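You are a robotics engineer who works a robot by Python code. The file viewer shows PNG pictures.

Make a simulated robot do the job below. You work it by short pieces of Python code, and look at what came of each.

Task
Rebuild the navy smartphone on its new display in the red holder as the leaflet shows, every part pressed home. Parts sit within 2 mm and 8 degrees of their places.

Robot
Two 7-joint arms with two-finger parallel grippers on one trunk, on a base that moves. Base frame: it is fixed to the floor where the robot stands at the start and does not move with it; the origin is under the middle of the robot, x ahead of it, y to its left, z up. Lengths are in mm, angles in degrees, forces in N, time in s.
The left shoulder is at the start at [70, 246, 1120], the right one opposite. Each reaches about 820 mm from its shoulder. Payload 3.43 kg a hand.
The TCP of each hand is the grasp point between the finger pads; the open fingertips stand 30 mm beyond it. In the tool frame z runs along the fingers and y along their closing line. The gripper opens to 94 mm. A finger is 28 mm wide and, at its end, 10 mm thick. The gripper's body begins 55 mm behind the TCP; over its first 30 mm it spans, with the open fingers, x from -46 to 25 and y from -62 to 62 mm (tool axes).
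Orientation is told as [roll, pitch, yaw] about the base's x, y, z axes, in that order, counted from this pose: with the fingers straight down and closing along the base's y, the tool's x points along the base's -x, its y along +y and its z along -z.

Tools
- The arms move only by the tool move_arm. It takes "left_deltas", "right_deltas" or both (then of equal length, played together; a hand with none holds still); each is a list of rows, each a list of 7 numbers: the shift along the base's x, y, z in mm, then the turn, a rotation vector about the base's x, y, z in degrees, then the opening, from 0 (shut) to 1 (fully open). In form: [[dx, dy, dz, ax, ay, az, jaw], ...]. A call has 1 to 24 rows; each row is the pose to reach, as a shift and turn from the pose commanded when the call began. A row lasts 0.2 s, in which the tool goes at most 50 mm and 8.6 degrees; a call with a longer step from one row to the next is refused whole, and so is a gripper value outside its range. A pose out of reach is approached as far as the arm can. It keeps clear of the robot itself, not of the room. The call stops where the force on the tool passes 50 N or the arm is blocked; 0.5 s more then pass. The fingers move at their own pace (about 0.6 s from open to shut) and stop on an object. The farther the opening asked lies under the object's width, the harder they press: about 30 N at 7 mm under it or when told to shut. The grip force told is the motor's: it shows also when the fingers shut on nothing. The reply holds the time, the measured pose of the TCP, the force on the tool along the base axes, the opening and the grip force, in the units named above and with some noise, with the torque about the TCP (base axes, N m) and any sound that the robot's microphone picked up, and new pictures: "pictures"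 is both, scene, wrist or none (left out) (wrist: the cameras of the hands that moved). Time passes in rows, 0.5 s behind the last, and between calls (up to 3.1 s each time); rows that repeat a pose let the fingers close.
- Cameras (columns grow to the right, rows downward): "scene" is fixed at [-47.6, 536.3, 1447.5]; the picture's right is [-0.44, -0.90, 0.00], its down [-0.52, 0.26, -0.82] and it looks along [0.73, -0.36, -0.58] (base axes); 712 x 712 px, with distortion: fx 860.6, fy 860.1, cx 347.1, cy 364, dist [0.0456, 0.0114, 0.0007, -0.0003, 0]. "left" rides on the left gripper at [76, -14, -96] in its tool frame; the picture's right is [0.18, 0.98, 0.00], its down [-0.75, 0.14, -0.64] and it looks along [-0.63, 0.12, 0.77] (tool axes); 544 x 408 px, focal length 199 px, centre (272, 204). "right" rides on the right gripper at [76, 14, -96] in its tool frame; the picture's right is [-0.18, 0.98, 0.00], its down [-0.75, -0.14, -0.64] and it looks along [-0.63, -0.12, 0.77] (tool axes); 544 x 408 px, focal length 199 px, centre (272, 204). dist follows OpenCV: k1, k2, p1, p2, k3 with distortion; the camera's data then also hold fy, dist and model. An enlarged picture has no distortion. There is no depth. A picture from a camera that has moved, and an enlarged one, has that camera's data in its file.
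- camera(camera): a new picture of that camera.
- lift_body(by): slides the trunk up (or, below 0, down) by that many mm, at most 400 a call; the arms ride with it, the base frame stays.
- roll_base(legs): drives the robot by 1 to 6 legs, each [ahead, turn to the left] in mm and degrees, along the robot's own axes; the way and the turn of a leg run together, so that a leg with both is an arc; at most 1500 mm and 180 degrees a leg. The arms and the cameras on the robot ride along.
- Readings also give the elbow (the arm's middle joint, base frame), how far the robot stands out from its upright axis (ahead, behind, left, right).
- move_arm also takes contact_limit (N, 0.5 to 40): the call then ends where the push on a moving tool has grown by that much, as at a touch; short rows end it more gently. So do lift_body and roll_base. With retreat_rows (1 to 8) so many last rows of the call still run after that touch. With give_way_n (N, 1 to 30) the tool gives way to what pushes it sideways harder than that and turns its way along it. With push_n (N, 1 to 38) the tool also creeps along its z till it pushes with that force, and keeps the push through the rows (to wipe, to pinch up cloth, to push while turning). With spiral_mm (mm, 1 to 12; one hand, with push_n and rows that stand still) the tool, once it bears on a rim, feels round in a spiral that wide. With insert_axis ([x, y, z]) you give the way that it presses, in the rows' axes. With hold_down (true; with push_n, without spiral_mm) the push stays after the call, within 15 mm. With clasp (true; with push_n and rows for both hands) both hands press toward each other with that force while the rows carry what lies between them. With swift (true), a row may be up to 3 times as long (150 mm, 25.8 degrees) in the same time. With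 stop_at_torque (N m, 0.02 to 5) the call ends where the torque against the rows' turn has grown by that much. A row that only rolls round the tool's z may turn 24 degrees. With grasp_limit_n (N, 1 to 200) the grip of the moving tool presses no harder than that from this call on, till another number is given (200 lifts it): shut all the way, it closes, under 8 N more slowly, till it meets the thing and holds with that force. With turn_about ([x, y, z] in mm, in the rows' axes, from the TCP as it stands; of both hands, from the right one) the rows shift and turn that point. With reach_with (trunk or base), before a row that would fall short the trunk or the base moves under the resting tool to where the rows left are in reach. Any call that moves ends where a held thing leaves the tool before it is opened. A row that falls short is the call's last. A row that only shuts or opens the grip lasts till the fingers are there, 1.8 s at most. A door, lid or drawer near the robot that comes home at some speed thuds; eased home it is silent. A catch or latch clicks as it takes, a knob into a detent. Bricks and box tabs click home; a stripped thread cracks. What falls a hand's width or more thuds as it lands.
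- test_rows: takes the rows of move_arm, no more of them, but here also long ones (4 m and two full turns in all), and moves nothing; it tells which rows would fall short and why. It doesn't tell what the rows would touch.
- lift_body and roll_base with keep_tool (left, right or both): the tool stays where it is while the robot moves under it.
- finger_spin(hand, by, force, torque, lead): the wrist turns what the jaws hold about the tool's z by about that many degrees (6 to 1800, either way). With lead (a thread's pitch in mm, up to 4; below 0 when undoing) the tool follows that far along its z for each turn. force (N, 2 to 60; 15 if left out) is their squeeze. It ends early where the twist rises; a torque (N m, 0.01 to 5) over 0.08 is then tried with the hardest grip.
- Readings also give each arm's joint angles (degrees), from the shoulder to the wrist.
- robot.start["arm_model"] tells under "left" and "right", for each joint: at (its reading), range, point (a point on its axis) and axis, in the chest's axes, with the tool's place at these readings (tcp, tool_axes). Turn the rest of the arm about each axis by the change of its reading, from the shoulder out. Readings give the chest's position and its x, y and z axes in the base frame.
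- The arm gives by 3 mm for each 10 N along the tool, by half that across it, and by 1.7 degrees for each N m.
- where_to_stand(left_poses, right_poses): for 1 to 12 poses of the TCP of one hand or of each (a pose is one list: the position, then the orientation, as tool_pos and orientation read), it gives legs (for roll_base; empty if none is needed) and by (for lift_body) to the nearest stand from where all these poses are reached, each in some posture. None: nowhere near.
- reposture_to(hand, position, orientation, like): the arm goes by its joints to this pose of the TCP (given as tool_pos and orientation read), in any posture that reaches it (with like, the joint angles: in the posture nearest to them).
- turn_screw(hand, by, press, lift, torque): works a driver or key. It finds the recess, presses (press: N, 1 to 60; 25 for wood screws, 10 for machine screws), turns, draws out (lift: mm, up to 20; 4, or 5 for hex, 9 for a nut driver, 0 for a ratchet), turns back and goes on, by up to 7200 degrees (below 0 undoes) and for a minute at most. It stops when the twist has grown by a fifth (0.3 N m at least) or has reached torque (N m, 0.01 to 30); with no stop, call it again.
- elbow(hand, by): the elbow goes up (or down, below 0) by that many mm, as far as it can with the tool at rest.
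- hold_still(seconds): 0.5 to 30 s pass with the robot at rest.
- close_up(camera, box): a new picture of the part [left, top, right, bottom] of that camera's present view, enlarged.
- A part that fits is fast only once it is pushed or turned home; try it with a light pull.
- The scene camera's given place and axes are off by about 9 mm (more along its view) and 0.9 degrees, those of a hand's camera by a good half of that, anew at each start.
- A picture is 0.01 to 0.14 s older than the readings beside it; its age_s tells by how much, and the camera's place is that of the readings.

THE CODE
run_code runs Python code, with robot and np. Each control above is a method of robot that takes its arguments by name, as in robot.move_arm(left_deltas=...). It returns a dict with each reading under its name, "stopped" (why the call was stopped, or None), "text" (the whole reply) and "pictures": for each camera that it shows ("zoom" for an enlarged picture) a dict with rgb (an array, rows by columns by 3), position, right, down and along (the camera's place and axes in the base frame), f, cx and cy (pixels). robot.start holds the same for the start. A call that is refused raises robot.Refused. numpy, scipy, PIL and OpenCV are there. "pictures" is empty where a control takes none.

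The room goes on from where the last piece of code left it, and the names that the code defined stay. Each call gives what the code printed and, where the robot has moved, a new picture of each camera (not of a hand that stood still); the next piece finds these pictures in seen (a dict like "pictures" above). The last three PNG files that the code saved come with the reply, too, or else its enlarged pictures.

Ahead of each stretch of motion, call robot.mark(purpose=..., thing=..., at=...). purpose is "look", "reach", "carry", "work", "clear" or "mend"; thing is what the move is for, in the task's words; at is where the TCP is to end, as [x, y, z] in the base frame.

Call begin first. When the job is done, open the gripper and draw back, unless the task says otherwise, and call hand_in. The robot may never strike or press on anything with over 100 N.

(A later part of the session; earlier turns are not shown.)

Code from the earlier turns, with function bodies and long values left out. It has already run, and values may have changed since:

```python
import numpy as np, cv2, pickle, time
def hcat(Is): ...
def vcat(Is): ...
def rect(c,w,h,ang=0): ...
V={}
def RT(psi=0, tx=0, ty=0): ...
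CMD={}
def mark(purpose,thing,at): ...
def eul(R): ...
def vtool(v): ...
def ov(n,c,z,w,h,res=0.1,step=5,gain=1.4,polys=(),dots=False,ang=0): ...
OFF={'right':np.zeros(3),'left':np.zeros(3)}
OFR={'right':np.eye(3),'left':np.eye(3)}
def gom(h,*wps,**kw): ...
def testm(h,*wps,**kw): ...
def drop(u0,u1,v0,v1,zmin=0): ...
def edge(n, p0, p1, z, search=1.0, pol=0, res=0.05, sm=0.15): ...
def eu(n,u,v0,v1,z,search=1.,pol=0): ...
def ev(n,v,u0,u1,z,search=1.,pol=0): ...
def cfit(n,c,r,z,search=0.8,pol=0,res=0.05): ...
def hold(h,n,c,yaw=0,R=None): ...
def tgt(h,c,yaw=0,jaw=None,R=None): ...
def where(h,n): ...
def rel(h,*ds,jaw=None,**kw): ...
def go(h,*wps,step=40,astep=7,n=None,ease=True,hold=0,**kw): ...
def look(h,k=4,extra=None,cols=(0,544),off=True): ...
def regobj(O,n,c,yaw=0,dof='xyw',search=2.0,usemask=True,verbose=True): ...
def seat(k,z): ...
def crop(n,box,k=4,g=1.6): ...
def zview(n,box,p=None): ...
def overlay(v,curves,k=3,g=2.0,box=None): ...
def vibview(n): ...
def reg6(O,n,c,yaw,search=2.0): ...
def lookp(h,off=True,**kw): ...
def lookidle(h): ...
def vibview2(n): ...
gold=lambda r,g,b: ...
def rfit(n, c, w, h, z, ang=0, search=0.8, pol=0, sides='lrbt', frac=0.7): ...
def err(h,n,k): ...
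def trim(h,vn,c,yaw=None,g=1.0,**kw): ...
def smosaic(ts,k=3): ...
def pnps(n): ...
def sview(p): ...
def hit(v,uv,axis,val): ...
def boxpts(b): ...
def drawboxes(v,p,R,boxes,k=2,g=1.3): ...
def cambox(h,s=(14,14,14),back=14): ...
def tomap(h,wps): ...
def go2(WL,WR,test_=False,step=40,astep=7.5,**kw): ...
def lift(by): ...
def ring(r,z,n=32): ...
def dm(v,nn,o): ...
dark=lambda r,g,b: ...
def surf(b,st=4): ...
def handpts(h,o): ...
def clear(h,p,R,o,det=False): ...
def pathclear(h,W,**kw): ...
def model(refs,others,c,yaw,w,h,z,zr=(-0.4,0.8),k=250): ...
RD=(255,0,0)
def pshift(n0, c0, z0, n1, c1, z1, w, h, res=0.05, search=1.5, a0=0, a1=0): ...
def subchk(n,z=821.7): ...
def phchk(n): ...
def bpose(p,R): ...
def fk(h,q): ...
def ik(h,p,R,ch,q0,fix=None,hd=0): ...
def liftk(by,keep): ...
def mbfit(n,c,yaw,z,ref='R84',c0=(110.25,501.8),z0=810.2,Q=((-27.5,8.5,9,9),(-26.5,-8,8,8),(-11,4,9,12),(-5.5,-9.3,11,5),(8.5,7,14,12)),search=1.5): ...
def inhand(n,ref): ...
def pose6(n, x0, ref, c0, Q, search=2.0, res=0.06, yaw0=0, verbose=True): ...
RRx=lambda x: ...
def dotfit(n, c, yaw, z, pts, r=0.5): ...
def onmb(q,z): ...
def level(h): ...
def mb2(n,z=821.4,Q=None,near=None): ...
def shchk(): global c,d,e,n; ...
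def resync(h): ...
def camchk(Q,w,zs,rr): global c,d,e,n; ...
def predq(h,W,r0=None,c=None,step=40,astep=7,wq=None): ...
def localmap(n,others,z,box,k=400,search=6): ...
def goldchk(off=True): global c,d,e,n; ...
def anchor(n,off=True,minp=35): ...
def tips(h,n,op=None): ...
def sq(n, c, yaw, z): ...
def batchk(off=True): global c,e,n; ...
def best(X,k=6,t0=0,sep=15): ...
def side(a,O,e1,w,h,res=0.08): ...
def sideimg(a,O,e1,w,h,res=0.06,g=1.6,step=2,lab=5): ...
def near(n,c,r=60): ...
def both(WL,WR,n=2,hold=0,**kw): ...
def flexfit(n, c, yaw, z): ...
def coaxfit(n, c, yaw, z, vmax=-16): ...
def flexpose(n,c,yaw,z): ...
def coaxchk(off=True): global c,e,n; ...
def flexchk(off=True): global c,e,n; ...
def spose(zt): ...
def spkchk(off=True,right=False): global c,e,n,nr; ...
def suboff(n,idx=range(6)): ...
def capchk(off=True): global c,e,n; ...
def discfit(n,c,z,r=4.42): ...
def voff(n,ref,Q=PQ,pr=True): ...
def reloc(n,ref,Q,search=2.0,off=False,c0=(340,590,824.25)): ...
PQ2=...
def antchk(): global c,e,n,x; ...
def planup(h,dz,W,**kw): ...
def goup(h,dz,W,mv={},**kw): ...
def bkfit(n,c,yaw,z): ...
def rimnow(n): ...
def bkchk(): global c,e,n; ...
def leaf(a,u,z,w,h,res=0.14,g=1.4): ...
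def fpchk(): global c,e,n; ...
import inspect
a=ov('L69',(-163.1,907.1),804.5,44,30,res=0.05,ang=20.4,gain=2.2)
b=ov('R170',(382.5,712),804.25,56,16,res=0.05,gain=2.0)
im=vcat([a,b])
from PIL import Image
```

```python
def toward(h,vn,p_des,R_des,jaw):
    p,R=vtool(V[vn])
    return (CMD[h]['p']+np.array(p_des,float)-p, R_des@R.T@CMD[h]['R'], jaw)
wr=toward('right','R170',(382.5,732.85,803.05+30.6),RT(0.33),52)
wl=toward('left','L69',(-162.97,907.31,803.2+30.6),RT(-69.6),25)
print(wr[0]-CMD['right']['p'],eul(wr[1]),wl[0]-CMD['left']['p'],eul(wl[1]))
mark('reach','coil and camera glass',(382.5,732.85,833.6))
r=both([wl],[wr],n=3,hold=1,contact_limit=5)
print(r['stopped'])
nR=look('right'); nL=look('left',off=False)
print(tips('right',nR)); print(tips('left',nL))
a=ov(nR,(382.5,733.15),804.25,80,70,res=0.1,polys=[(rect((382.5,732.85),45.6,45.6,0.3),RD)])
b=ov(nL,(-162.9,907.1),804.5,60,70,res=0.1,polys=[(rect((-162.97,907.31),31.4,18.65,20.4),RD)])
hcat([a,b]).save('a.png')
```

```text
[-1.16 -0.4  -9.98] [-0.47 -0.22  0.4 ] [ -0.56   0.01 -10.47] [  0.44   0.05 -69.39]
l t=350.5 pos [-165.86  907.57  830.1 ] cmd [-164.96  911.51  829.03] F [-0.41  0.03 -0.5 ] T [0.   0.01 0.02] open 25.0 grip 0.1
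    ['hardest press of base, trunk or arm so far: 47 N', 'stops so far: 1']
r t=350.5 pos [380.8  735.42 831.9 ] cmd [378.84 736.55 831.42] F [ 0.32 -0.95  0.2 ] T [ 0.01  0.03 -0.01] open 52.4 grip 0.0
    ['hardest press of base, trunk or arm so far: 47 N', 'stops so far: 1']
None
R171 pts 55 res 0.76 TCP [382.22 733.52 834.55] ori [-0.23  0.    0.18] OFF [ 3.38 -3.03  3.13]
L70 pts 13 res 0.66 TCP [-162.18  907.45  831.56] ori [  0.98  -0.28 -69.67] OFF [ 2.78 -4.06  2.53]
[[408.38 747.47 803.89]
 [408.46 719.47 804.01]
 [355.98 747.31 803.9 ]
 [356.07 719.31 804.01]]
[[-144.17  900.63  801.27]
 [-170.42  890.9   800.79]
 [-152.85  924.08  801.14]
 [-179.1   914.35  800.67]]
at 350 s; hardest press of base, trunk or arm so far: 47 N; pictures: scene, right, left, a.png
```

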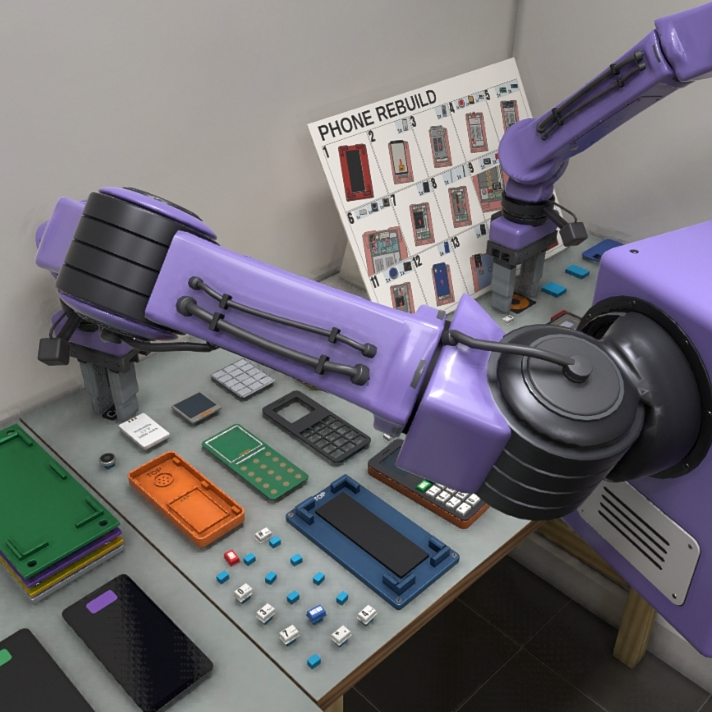

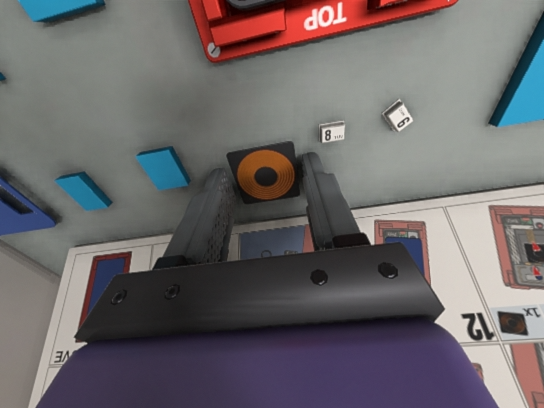

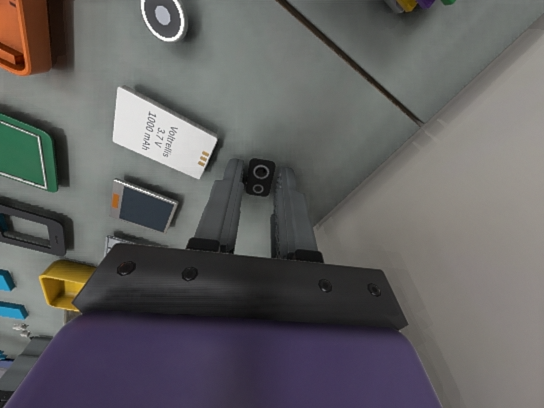

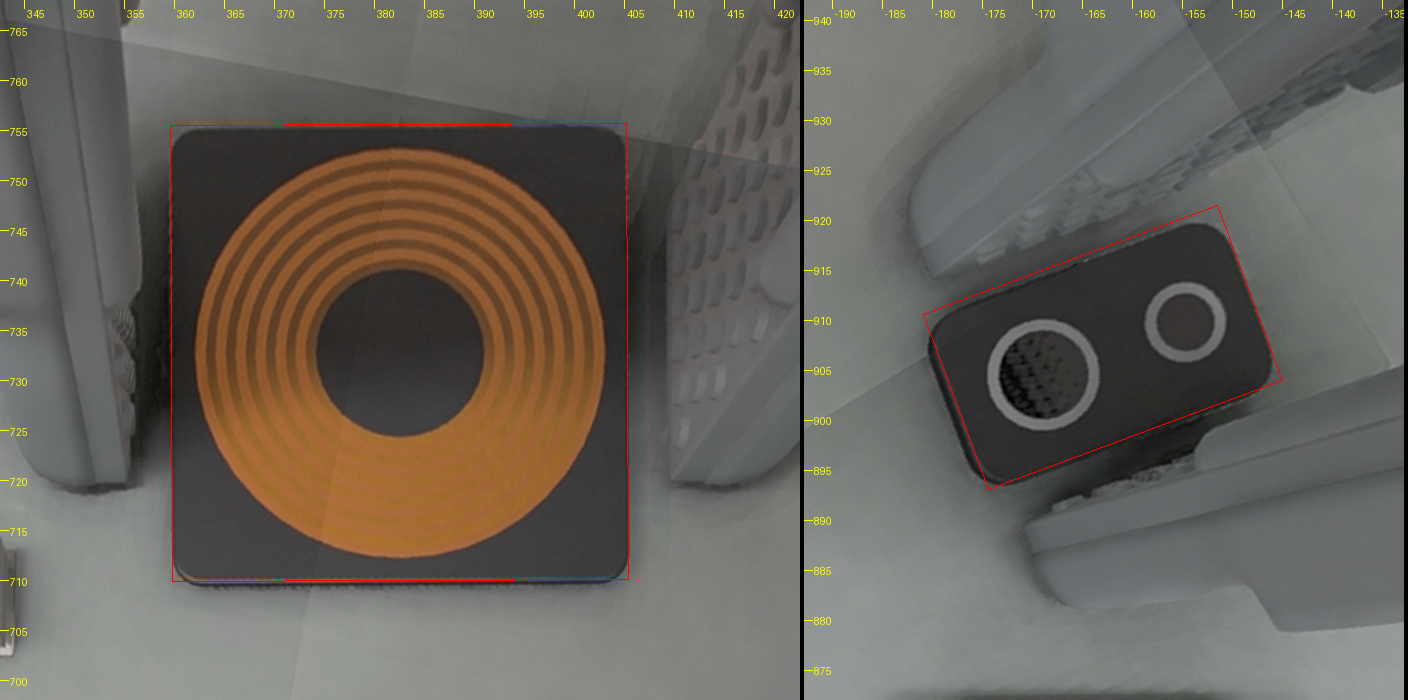

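```python
for n in ['L69','L70']:
    b1=cfit(n,(-169.1,904.8),5.6,804.5,search=1.2,pol=-1); b2=cfit(n,(-154.87,910.1),4.02,804.5,search=1.2,pol=-1)
    print(n,b1,b2,np.linalg.norm(b1[:2]-b2[:2]), np.degrees(np.arctan2(*(b2-b1)[[1,0]])))
    print(rfit(n,(-162.97,907.0),31.4,18.65,804.5,ang=20.4,search=0.8))
print(V['L70'].keys())
print(V['L69']['p'],V['L70']['p'], V['L70'].get('po'))
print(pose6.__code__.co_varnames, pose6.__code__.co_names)
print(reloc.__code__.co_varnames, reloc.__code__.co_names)
print(PQ2)
Image.new('RGB',(8,8)).save('a.png')
```

```text
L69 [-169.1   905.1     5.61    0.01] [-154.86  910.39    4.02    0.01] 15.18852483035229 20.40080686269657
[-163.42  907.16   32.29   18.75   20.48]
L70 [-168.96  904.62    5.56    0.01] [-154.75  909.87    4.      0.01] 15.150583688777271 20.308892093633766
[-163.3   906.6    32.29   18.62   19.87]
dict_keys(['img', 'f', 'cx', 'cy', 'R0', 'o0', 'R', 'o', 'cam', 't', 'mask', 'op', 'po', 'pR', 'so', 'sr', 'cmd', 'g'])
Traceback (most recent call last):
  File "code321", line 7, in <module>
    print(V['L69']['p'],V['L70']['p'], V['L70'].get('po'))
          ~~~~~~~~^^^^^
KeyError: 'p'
at 350 s; hardest press of base, trunk or arm so far: 47 N; pictures: none, as the robot has not moved
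```

```python
wr=(CMD['right']['p']+np.array([0.15,-0.3,-0.95]),CMD['right']['R'],49)
wl=(CMD['left']['p']+np.array([-0.1,-0.3,0.7]),CMD['left']['R'],22)
r=both([wl],[wr],n=1,hold=1)
nR=look('right'); nL=look('left',off=False)
print(tips('right',nR)); print(tips('left',nL))
n=nL
b1=cfit(n,(-169.1,904.8),5.6,804.5,search=1.2,pol=-1); b2=cfit(n,(-154.87,910.1),4.02,804.5,search=1.2,pol=-1)
print(n,b1,b2,np.linalg.norm(b1[:2]-b2[:2]), np.degrees(np.arctan2(*(b2-b1)[[1,0]])))
print(cfit(nR,(382.5,732.85),8.43,804.25,search=1.5))
a=ov(nR,(382.5,733.15),804.25,80,70,res=0.1,polys=[(rect((382.5,732.85),45.6,45.6,0.3),RD)])
b=ov(nL,(-162.9,907.1),804.5,60,70,res=0.1,polys=[(rect((-162.97,907.31),31.4,18.65,20.4),RD)])
hcat([a,b]).save('a.png')
```

```text
l t=351.1 pos [-166.2   906.84  830.2 ] cmd [-165.06  911.21  829.73] F [-0.85 -0.35 -0.1 ] T [-0.01  0.   -0.01] open 22.1 grip 0.0
    ['hardest press of base, trunk or arm so far: 47 N', 'stops so far: 1']
r t=351.1 pos [378.83 735.85 830.9 ] cmd [378.99 736.25 830.47] F [ 0.06  0.19 -0.9 ] T [0.   0.   0.01] open 49.3 grip 0.1
    ['hardest press of base, trunk or arm so far: 47 N', 'stops so far: 1']
R172 pts 51 res 0.84 TCP [382.16 733.29 833.35] ori [-0.02 -0.04  0.17] OFF [ 3.17 -2.96  2.88]
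L71 pts 11 res 0.31 TCP [-162.03  907.04  833.47] ori [  0.16  -0.03 -69.54] OFF [ 3.03 -4.17  3.73]
[[406.79 747.36 802.76]
 [406.87 719.36 802.77]
 [357.49 747.21 802.73]
 [357.57 719.21 802.74]]
[[-144.96  901.59  802.91]
 [-171.2   891.8   802.83]
 [-152.69  922.3   802.9 ]
 [-178.92  912.51  802.82]]
L71 [-169.12  905.07    5.61    0.  ] [-154.88  910.35    4.01    0.  ] 15.184669130865716 20.37288867105196
[382.54 732.93   8.42   0.  ]
at 351 s; hardest press of base, trunk or arm so far: 47 N; pictures: scene, right, left, a.png
```

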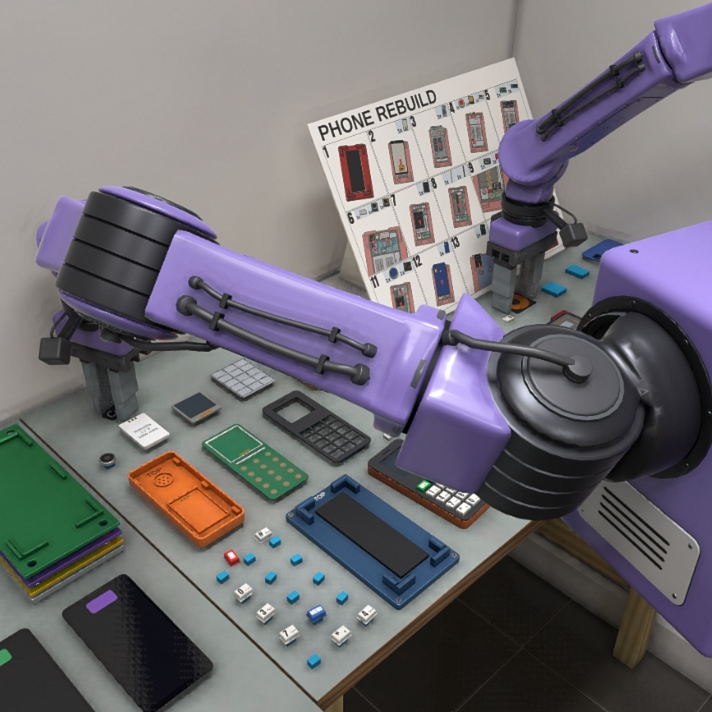

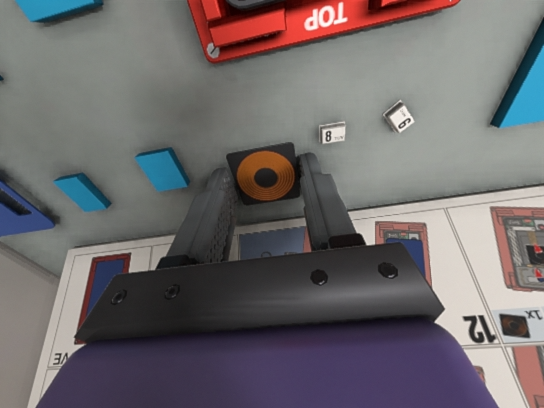

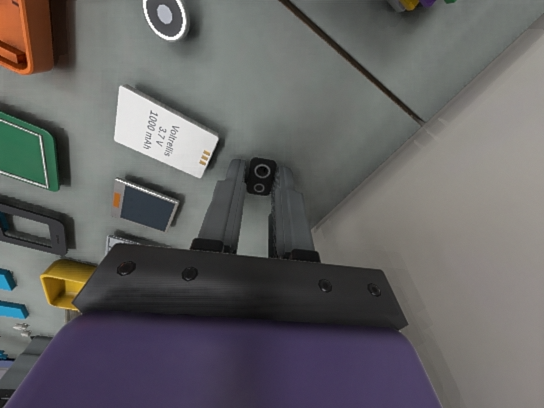

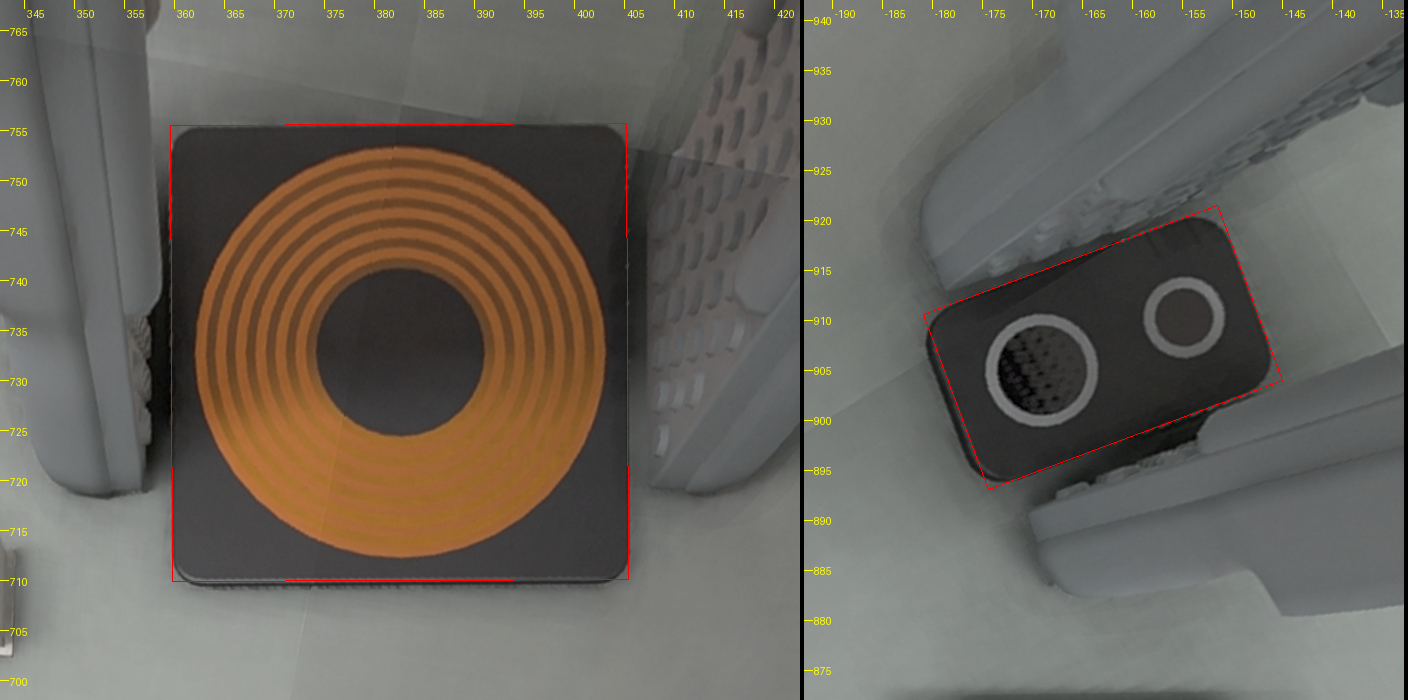

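```python
wr=(CMD['right']['p'],CMD['right']['R'],0)
wl=(CMD['left']['p'],CMD['left']['R'],0)
drop(355,410,705,760); drop(-185,-140,888,927)
r=both([wl],[wr],n=1,hold=4,grasp_limit_n=10)
nR=look('right'); nL=look('left',off=False)
print(tips('right',nR)); print(tips('left',nL))
n=nL
b1=cfit(n,(-169.1,904.8),5.6,804.5,search=1.2,pol=-1); b2=cfit(n,(-154.87,910.1),4.02,804.5,search=1.2,pol=-1)
print(n,b1,b2,np.linalg.norm(b1[:2]-b2[:2]), np.degrees(np.arctan2(*(b2-b1)[[1,0]])))
print(cfit(nR,(382.5,732.85),8.43,804.25,search=1.5), cfit(nR,(382.5,732.85),20.45,804.25,search=1.0))
print(rfit(nR,(382.5,732.85),45.6,45.6,804.25,ang=0.3,search=0.8))
a=ov(nR,(382.5,733.15),804.25,80,70,res=0.1,polys=[(rect((382.5,732.85),45.6,45.6,0.3),RD)])
b=ov(nL,(-162.9,907.1),804.5,60,70,res=0.1,polys=[(rect((-162.97,907.31),31.4,18.65,20.4),RD)])
hcat([a,b]).save('a.png')
```

```text
l t=352.6 pos [-166.68  906.68  830.5 ] cmd [-165.06  911.21  829.73] F [ 0.77 -0.88 -0.6 ] T [-0.03 -0.    0.  ] open 18.3 grip 7.5
    ['hardest press of base, trunk or arm so far: 47 N', 'stops so far: 1']
r t=352.6 pos [379.63 735.38 830.8 ] cmd [378.99 736.25 830.47] F [-0.07  0.44  0.4 ] T [-0.03  0.02 -0.02] open 45.3 grip 8.7
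    ['hardest press of base, trunk or arm so far: 47 N', 'stops so far: 1']
R173 pts 52 res 0.80 TCP [382.87 733.03 832.9 ] ori [-0.37  0.03  0.2 ] OFF [ 3.88 -3.22  2.43]
L72 pts 11 res 0.29 TCP [-162.42  906.79  833.7 ] ori [  0.2   -0.07 -69.54] OFF [ 2.64 -4.42  3.97]
[[405.46 746.91 802.2 ]
 [405.56 718.91 802.38]
 [360.16 746.75 802.23]
 [360.26 718.76 802.41]]
[[-145.99  903.11  803.16]
 [-172.22  893.32  803.06]
 [-152.38  920.26  803.14]
 [-178.62  910.47  803.04]]
L72 [-168.29  904.32    5.62    0.01] [-154.    909.62    4.02    0.01] 15.235280453737834 20.358111298916768
[382.94 732.64   8.41   0.01] [382.95 732.59  20.44   0.04]
[382.97 732.36  45.59  45.65  -0.26]
at 353 s; hardest press of base, trunk or arm so far: 47 N; pictures: scene, right, left, a.png
```

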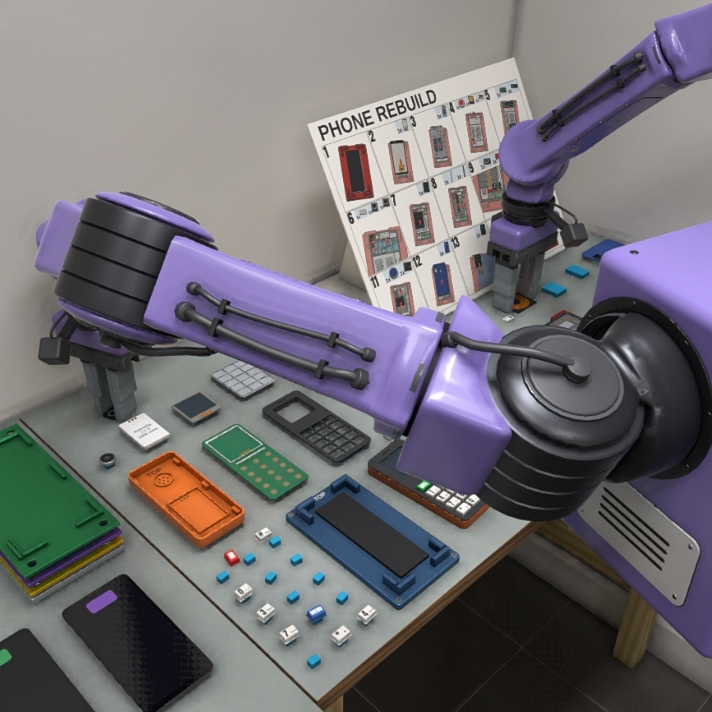

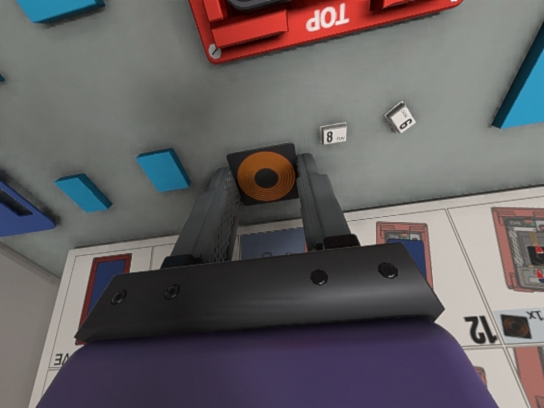

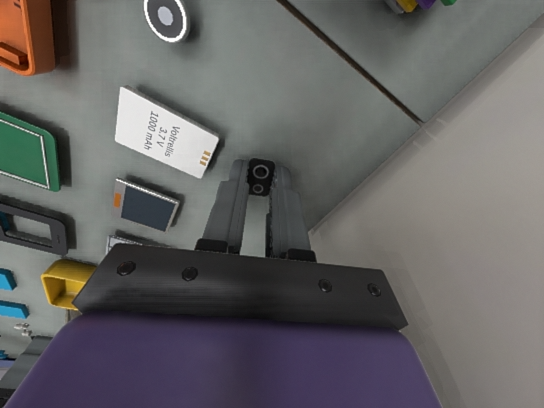

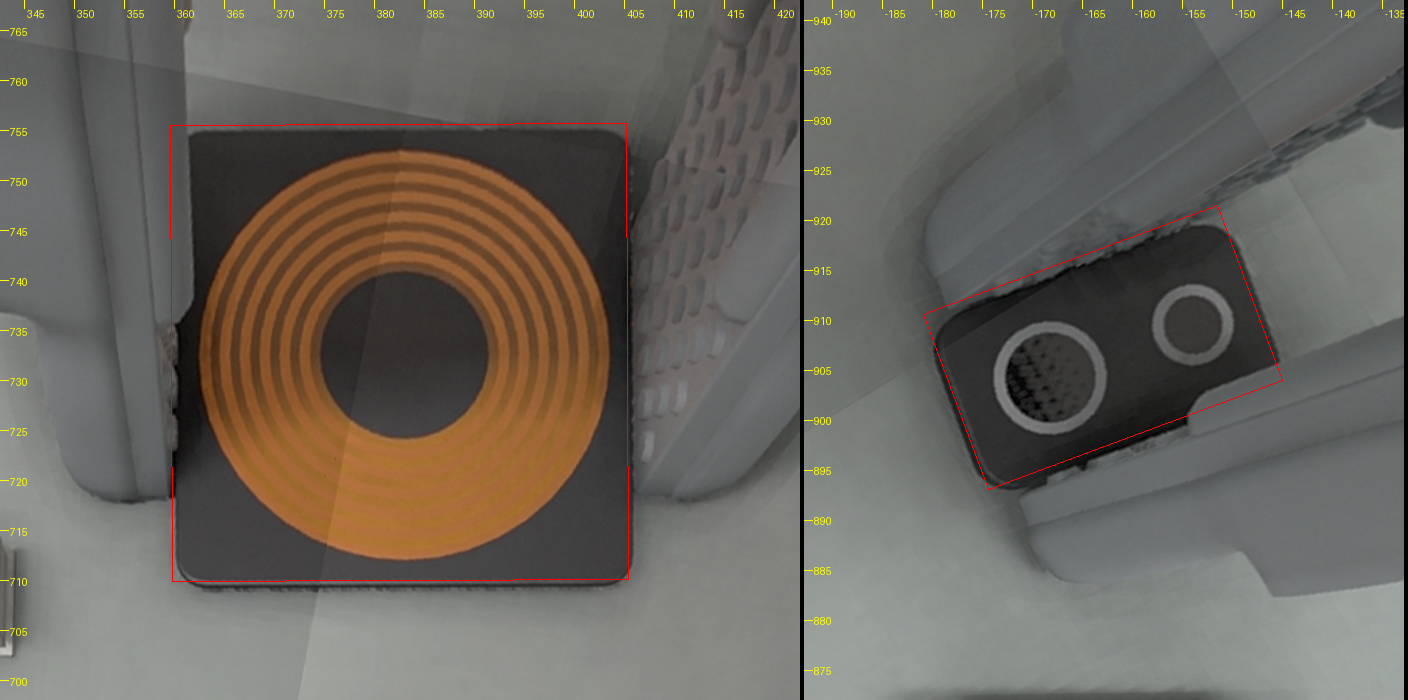

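```python
hold('right','R173',(382.94,732.64,804.25),0.25)
o=V['L72']['o']; g=np.array([-162.15,906.6,804.5]); g=o+(g-o)*15.2/15.235; print(g)
hold('left','L72',g,110.36)
OFF['right']=np.array([3.2,-3.4,2.6]); OFF['left']=np.array([1.5,-4.4,4.3])
print(OFR)
tR=tgt('right',(331.9,554.5,837.0),0); print(tR[0],eul(tR[1]))
tL=tgt('left',(314,616.5,840),0); print(tL[0],eul(tL[1]))
pR=CMD['right']['p']+OFF['right']; pL=CMD['left']['p']+OFF['left']
WR=[(pR+[0,0,12],RT(0.3),0),((378,718,868),RT(0.3),0),((350,620,880),tR[1],0),((333,562,874),tR[1],0),(tR[0],tR[1],0)]
WL=[(pL+[0,0,14],RT(-69.6),0),((-140,890,885),RT(-76),0),((0,780,918),RT(-120),0),((115,675,912),RT(-165),0),((160,635,900),RT(-180),0)]
print(go2(WL,WR,test_=True))
print(pathclear('right',WR)); print(pathclear('left',WL))
print(testm('left',*WL,((280,618,885),RT(-180),0),(tL[0],tL[1],0),(tL[0]-[0,0,15],tL[1],0)))
Image.new('RGB',(8,8)).save('a.png')
```

```text
in hand [ 0.21 -0.08 28.65]
[-162.32  906.52  804.79]
in hand [ 0.11 -0.25 28.91]
{'right': array([[ 1.,  0.,  0.],
       [-0.,  1., -0.],
       [-0.,  0.,  1.]]), 'left': array([[ 1.  , -0.01,  0.  ],
       [ 0.01,  1.  , -0.  ],
       [-0.  ,  0.  ,  1.  ]])}
[331.84 554.89 865.65] [-0.37  0.03 -0.05]
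[314.29 616.49 868.91] [   0.2    -0.07 -179.9 ]
18 every row is in reach
None
[41.7, 67.2, 96.9, 99.0, 99.0, 99.0, 99.0]
[20.4, 34.6, 49.0, 65.3, 80.6, 94.8, 99.0, 99.0, 99.0, 99.0, 99.0, 99.0, 99.0, 99.0, 99.0, 99.0, 99.0, 99.0, 99.0]
24 every row is in reach
None
at 353 s; hardest press of base, trunk or arm so far: 47 N; pictures: scene, a.png
```

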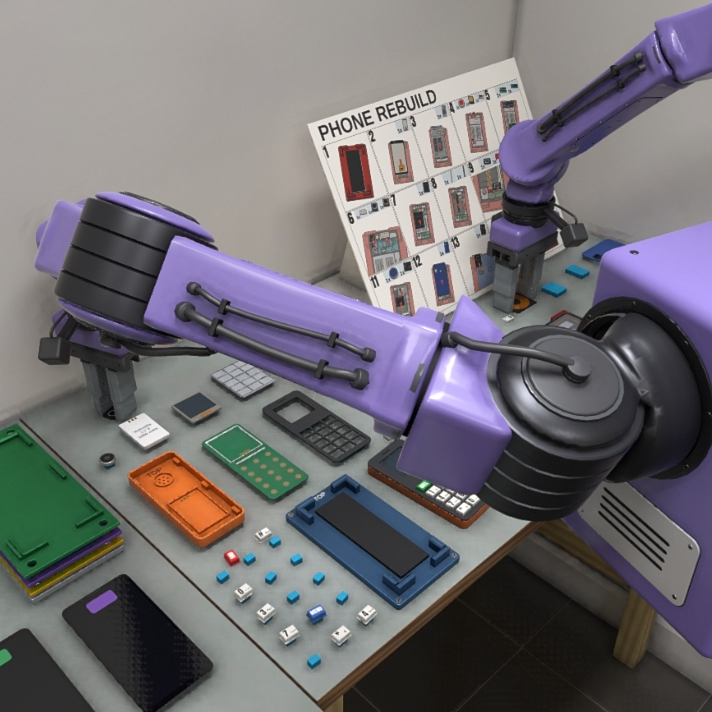

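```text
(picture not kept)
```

```python
print(predq('right',WR))
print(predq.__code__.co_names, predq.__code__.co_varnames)
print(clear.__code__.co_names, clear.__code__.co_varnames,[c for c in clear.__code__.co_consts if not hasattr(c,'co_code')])
Image.new('RGB',(8,8)).save('a.png')
```

```text
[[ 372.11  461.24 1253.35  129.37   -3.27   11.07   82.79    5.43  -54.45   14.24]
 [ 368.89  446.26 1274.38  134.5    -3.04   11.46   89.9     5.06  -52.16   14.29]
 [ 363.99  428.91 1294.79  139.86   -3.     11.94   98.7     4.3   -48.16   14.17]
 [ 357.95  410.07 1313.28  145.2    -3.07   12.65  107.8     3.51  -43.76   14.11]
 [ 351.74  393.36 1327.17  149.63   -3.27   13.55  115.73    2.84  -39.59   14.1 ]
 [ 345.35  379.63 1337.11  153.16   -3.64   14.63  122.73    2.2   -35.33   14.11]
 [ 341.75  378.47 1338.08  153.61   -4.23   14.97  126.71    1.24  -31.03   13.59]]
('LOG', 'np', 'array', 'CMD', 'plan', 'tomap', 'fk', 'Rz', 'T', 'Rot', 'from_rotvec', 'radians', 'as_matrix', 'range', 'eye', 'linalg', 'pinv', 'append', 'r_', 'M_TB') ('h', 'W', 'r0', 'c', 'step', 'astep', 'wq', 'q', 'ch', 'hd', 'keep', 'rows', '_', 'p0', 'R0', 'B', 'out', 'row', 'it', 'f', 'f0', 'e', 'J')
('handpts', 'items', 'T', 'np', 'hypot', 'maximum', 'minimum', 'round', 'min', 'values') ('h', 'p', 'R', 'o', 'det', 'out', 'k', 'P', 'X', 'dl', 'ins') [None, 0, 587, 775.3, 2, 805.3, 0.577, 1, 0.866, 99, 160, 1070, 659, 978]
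at 353 s; hardest press of base, trunk or arm so far: 47 N; pictures: a.png
```

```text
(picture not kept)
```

```python
mark('carry','coil (and camera glass to wait beside the phone)',tuple(tR[0]))
r=go2(WL,WR)
print(r['stopped'],[l for l in r['text'].split('\n') if 'heard' in l])
nR=lookp('right')
print(where('right',nR)); print(tips('right',nR))
a=ov(nR,(338,560),824.25,100,130,res=0.11,polys=[(rect((331.9,554.5),45.6,45.6,0),RD)])
a.save('a.png')
```

```text
l t=356.7 pos [158.73 635.45 897.1 ] cmd [158.5 639.4 895.7] F [-0.69 -0.51  0.3 ] T [-0.01  0.01  0.01] open 18.3 grip 8.9
    ['hardest press of base, trunk or arm so far: 47 N', 'stops so far: 1']
r t=356.7 pos [329.15 556.42 864.4 ] cmd [328.64 558.29 863.05] F [-0.12 -1.33  0.2 ] T [0.   0.01 0.01] open 45.3 grip 9.0
    ['hardest press of base, trunk or arm so far: 47 N', 'stops so far: 1']
None []
R174 pts 63 res 0.15 TCP [332.1  555.12 865.88] ori [ 0.09 -0.14  0.2 ] OFF [ 3.47 -3.17  2.83]
reg6: few 2
  last phone pose TCP [331.58 555.59 865.91] [ 0.09 -0.14  0.36] OFF [ 2.95 -2.7   2.86]
(array([331.73, 555.44, 837.26]), array([ 0.46, -0.17,  0.42]))
[[354.22 569.79 835.39]
 [354.39 541.79 835.34]
 [308.92 569.5  835.28]
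 [309.09 541.5  835.24]]
at 357 s; hardest press of base, trunk or arm so far: 47 N; pictures: scene, right, left, a.png
```

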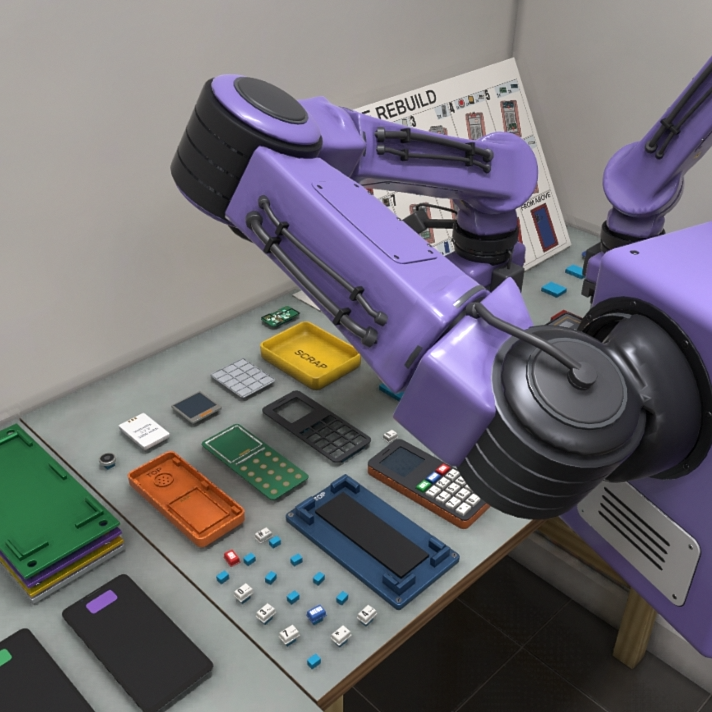

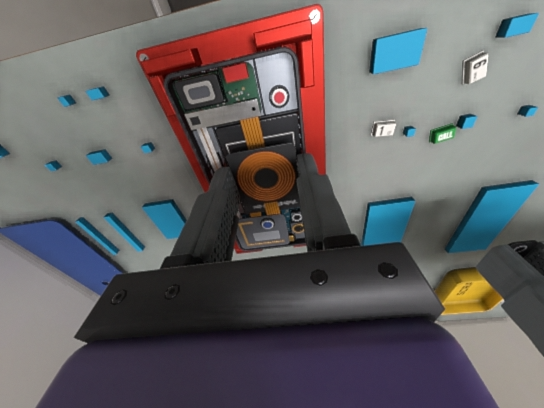

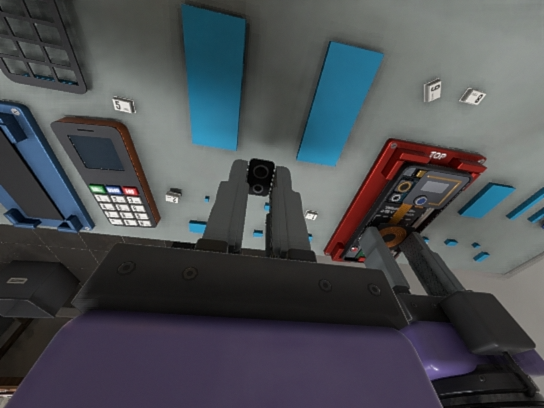

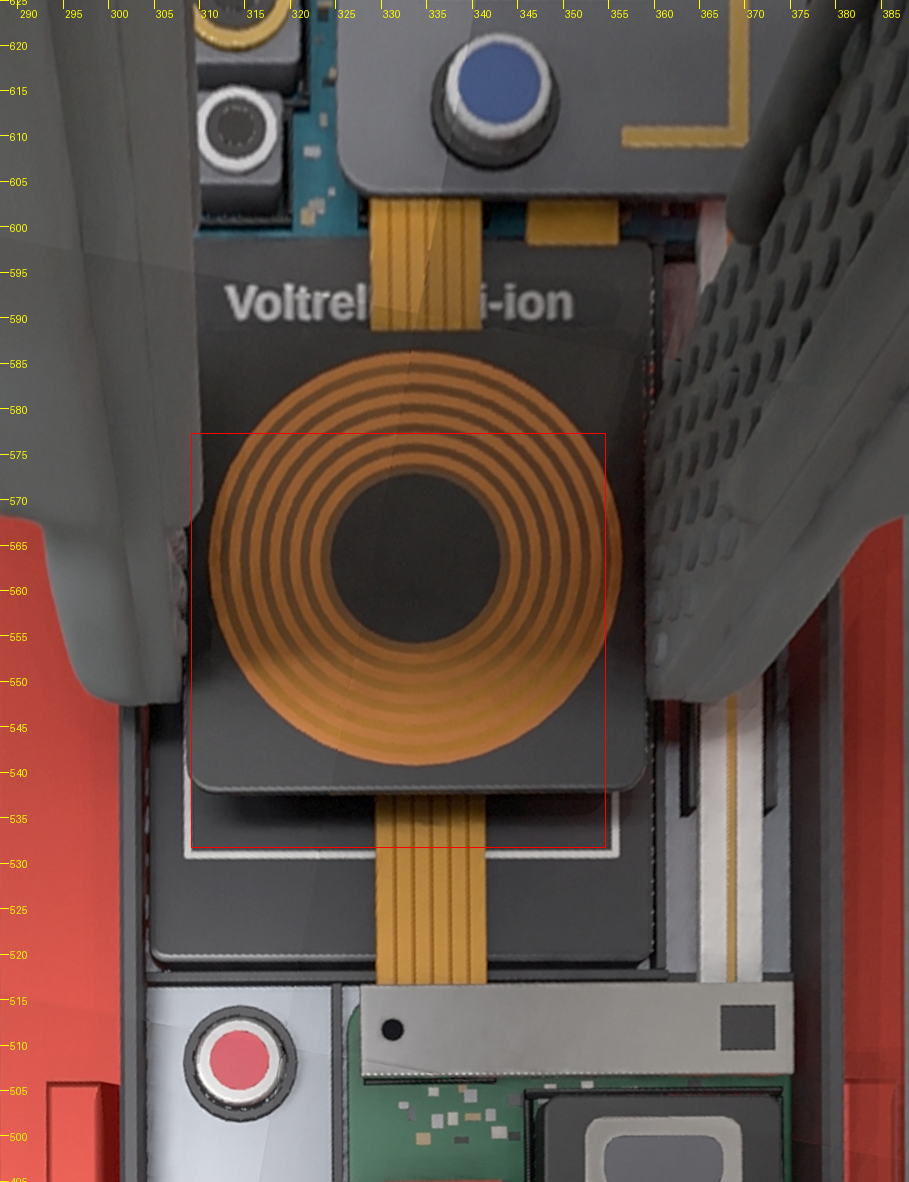

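```python
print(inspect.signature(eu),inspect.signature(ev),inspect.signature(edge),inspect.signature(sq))
p,e=where('right','R174')
print(cfit('R174',p[:2],8.42,p[2],search=1.2), cfit('R174',p[:2],20.45,p[2],search=1.0))
a=ov('R174',(332,532),824.25,56,12,res=0.05,step=2,gain=1.5)
b=ov('R174',(332,p[1]-22),p[2],56,10,res=0.05,step=2,gain=2.0)
vcat([a,b]).save('a.png')
```

```text
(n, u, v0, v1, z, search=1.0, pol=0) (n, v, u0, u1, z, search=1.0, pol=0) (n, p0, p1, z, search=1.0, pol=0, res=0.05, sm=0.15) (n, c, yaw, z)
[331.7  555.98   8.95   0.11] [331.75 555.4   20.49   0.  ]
at 357 s; hardest press of base, trunk or arm so far: 47 N; pictures: a.png
```

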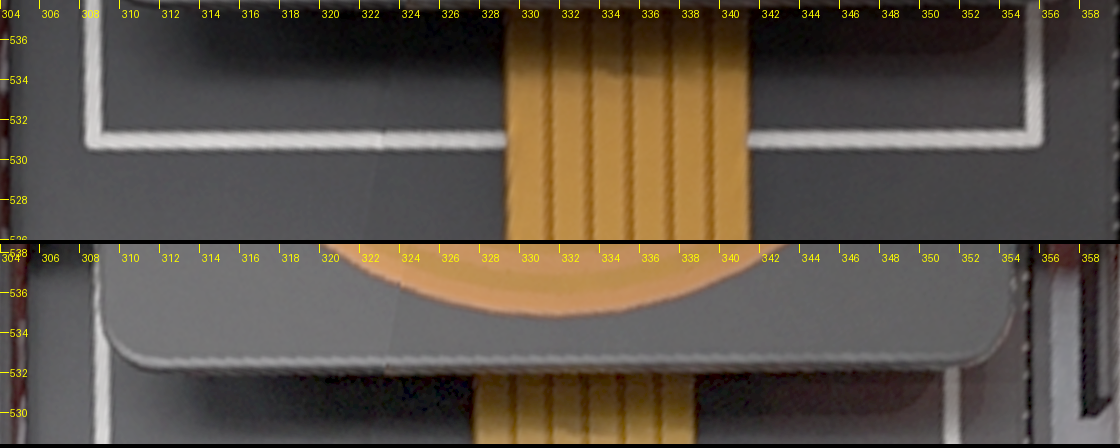

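```python
mark('carry','coil',(332.1,554.7,859.1))
r=trim('right','R174',(332.2,554.6,830.6),0.18,n=3,contact_limit=4)
nR=lookp('right')
p,e=where('right',nR); print(p,e); print(tips('right',nR))
print(cfit(nR,p[:2],20.45,p[2],search=1.0))
a=ov(nR,(332,532),824.25,56,12,res=0.05,step=2,gain=1.5)
b=ov(nR,(332,p[1]-22),p[2],56,10,res=0.05,step=2,gain=2.0)
vcat([a,b]).save('a.png')
```

```text
r t=357.7 pos [329.26 555.12 857.5 ] cmd [329.1  557.45 856.39] F [0.44 0.07 0.3 ] T [-0.02  0.01  0.  ] open 45.3 grip 9.1
    ['hardest press of base, trunk or arm so far: 47 N', 'stops so far: 1']
R175 pts 59 res 0.14 TCP [331.83 553.68 859.07] ori [ 0.07 -0.15  0.19] OFF [ 2.72 -3.78  2.68]
reg6: few 2
  last phone pose TCP [331.31 554.15 859.1 ] [ 0.07 -0.15  0.35] OFF [ 2.21 -3.3   2.71]
[331.47 553.98 830.45] [ 0.44 -0.18  0.41]
[[353.95 568.33 828.58]
 [354.13 540.33 828.54]
 [308.65 568.05 828.46]
 [308.83 540.05 828.43]]
[331.48 553.95  20.49   0.  ]
at 358 s; hardest press of base, trunk or arm so far: 47 N; pictures: scene, right, a.png
```

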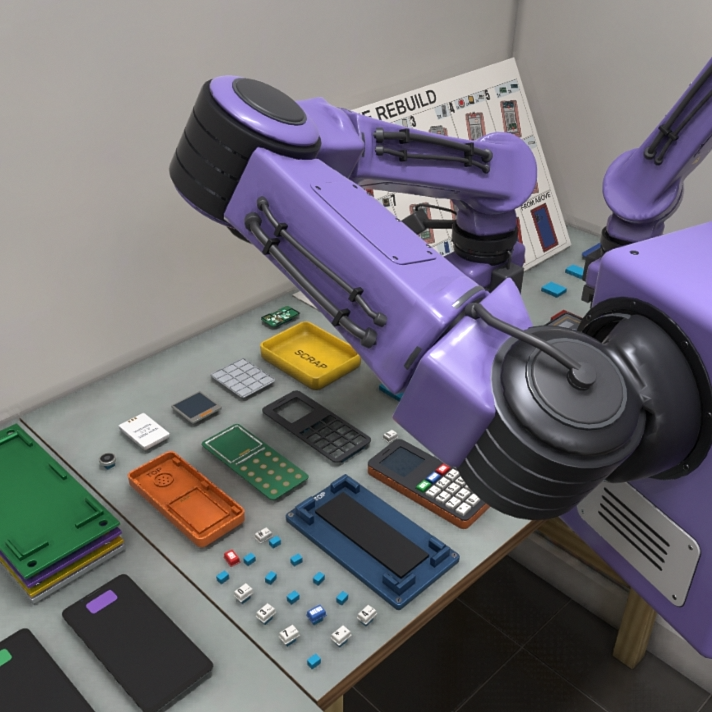

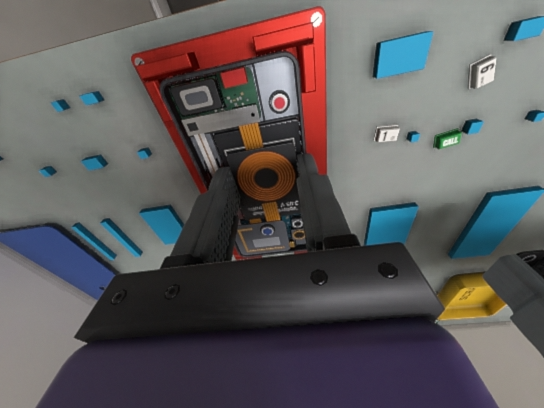

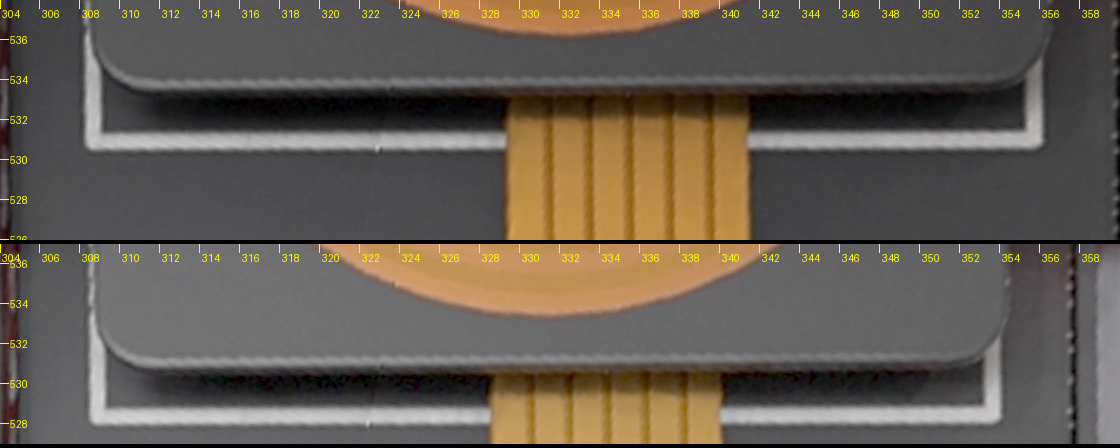

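```python
r=rel('right',(0.55,0.4,0),n=1)
nR=lookp('right')
p,e=where('right',nR); print(p,e); print(tips('right',nR))
print(cfit(nR,p[:2],20.45,p[2],search=1.0))
a=ov(nR,(332,532),824.25,56,12,res=0.05,step=2,gain=1.5)
b=ov(nR,(332,p[1]-22),p[2],56,10,res=0.05,step=2,gain=2.0)
vcat([a,b]).save('a.png')
```

```text
r t=358.1 pos [329.35 555.73 856.3 ] cmd [329.65 557.85 856.39] F [-0.31 -0.32  0.3 ] T [ 0.02 -0.02  0.  ] open 45.3 grip 9.0
    ['hardest press of base, trunk or arm so far: 47 N', 'stops so far: 1']
R176 pts 62 res 0.24 TCP [332.53 554.55 858.83] ori [ 0.1  -0.13  0.23] OFF [ 2.87 -3.31  2.44]
reg6: few 2
  last phone pose TCP [332.01 555.02 858.86] [ 0.1  -0.13  0.39] OFF [ 2.36 -2.83  2.47]
[332.16 554.87 830.21] [ 0.46 -0.17  0.44]
[[354.64 569.23 828.34]
 [354.82 541.23 828.29]
 [309.34 568.92 828.23]
 [309.53 540.92 828.18]]
[332.17 554.83  20.5    0.  ]
at 358 s; hardest press of base, trunk or arm so far: 47 N; pictures: scene, a.png
```

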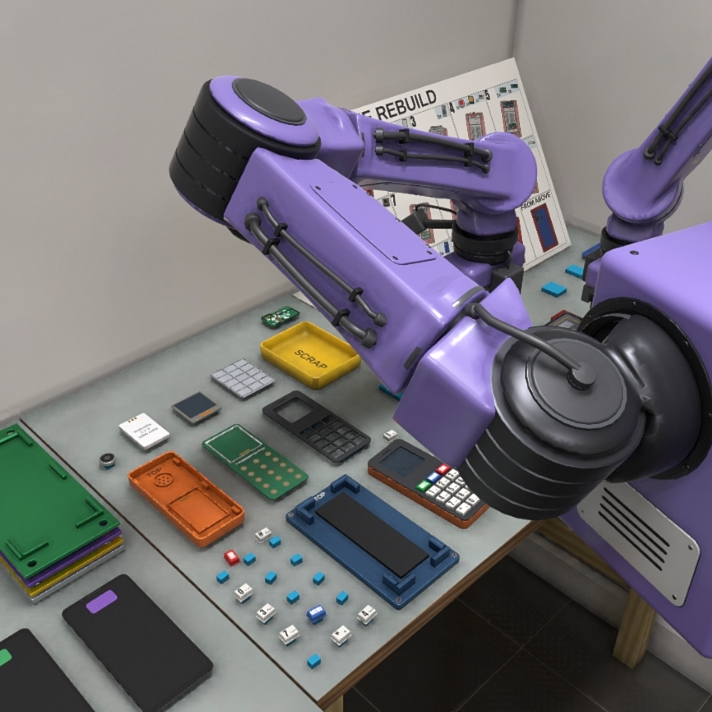

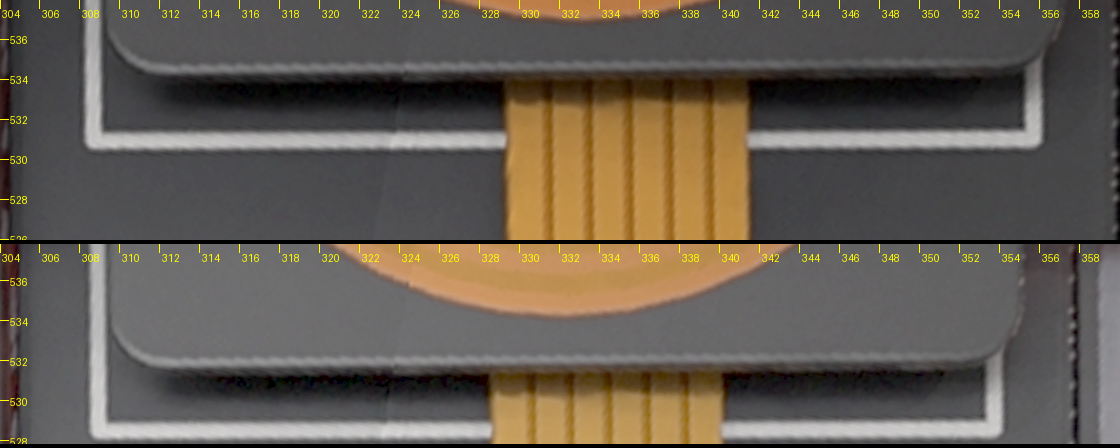

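```python
mark('clear','coil',tuple(CMD['right']['p']+OFF['right']))
r=go('right',(CMD['right']['p'],CMD['right']['R'],50),n=1,hold=1,grasp_limit_n=200)
print([l for l in r['text'].split('\n') if 'heard' in l])
nR=lookp('right')
print(tips('right',nR))
for z in (826.25,827.4,828.5): print(z,cfit(nR,(332.2,554.6),20.45,z,search=1.3))
a=ov(nR,(332,555),827.4,70,66,res=0.08,step=5,gain=1.6,polys=[(rect((332.17,554.55),45.6,45.6,0.18),RD)])
a.save('a.png')
```

```text
r t=359.0 pos [329.5  555.88 856.2 ] cmd [329.65 557.85 856.39] F [-0.25 -0.76 -0.7 ] T [-0.04 -0.04 -0.01] open 50.3 grip 0.2
    ['hardest press of base, trunk or arm so far: 47 N', 'stops so far: 1']
[]
R177 pts 56 res 0.29 TCP [332.68 554.67 858.74] ori [ 0.09 -0.15  0.2 ] OFF [ 3.02 -3.19  2.35]
reg6: few 2
  last phone pose TCP [332.16 555.15 858.77] [ 0.09 -0.15  0.36] OFF [ 2.5  -2.71  2.38]
[[357.3  569.35 828.26]
 [357.47 541.35 828.22]
 [307.   569.04 828.13]
 [307.17 541.04 828.09]]
826.25 [332.54 555.8   20.73   0.02]
827.4 [332.37 555.09  20.53   0.01]
828.5 [332.2  554.42  20.35   0.01]
at 359 s; hardest press of base, trunk or arm so far: 47 N; pictures: scene, right, a.png
```

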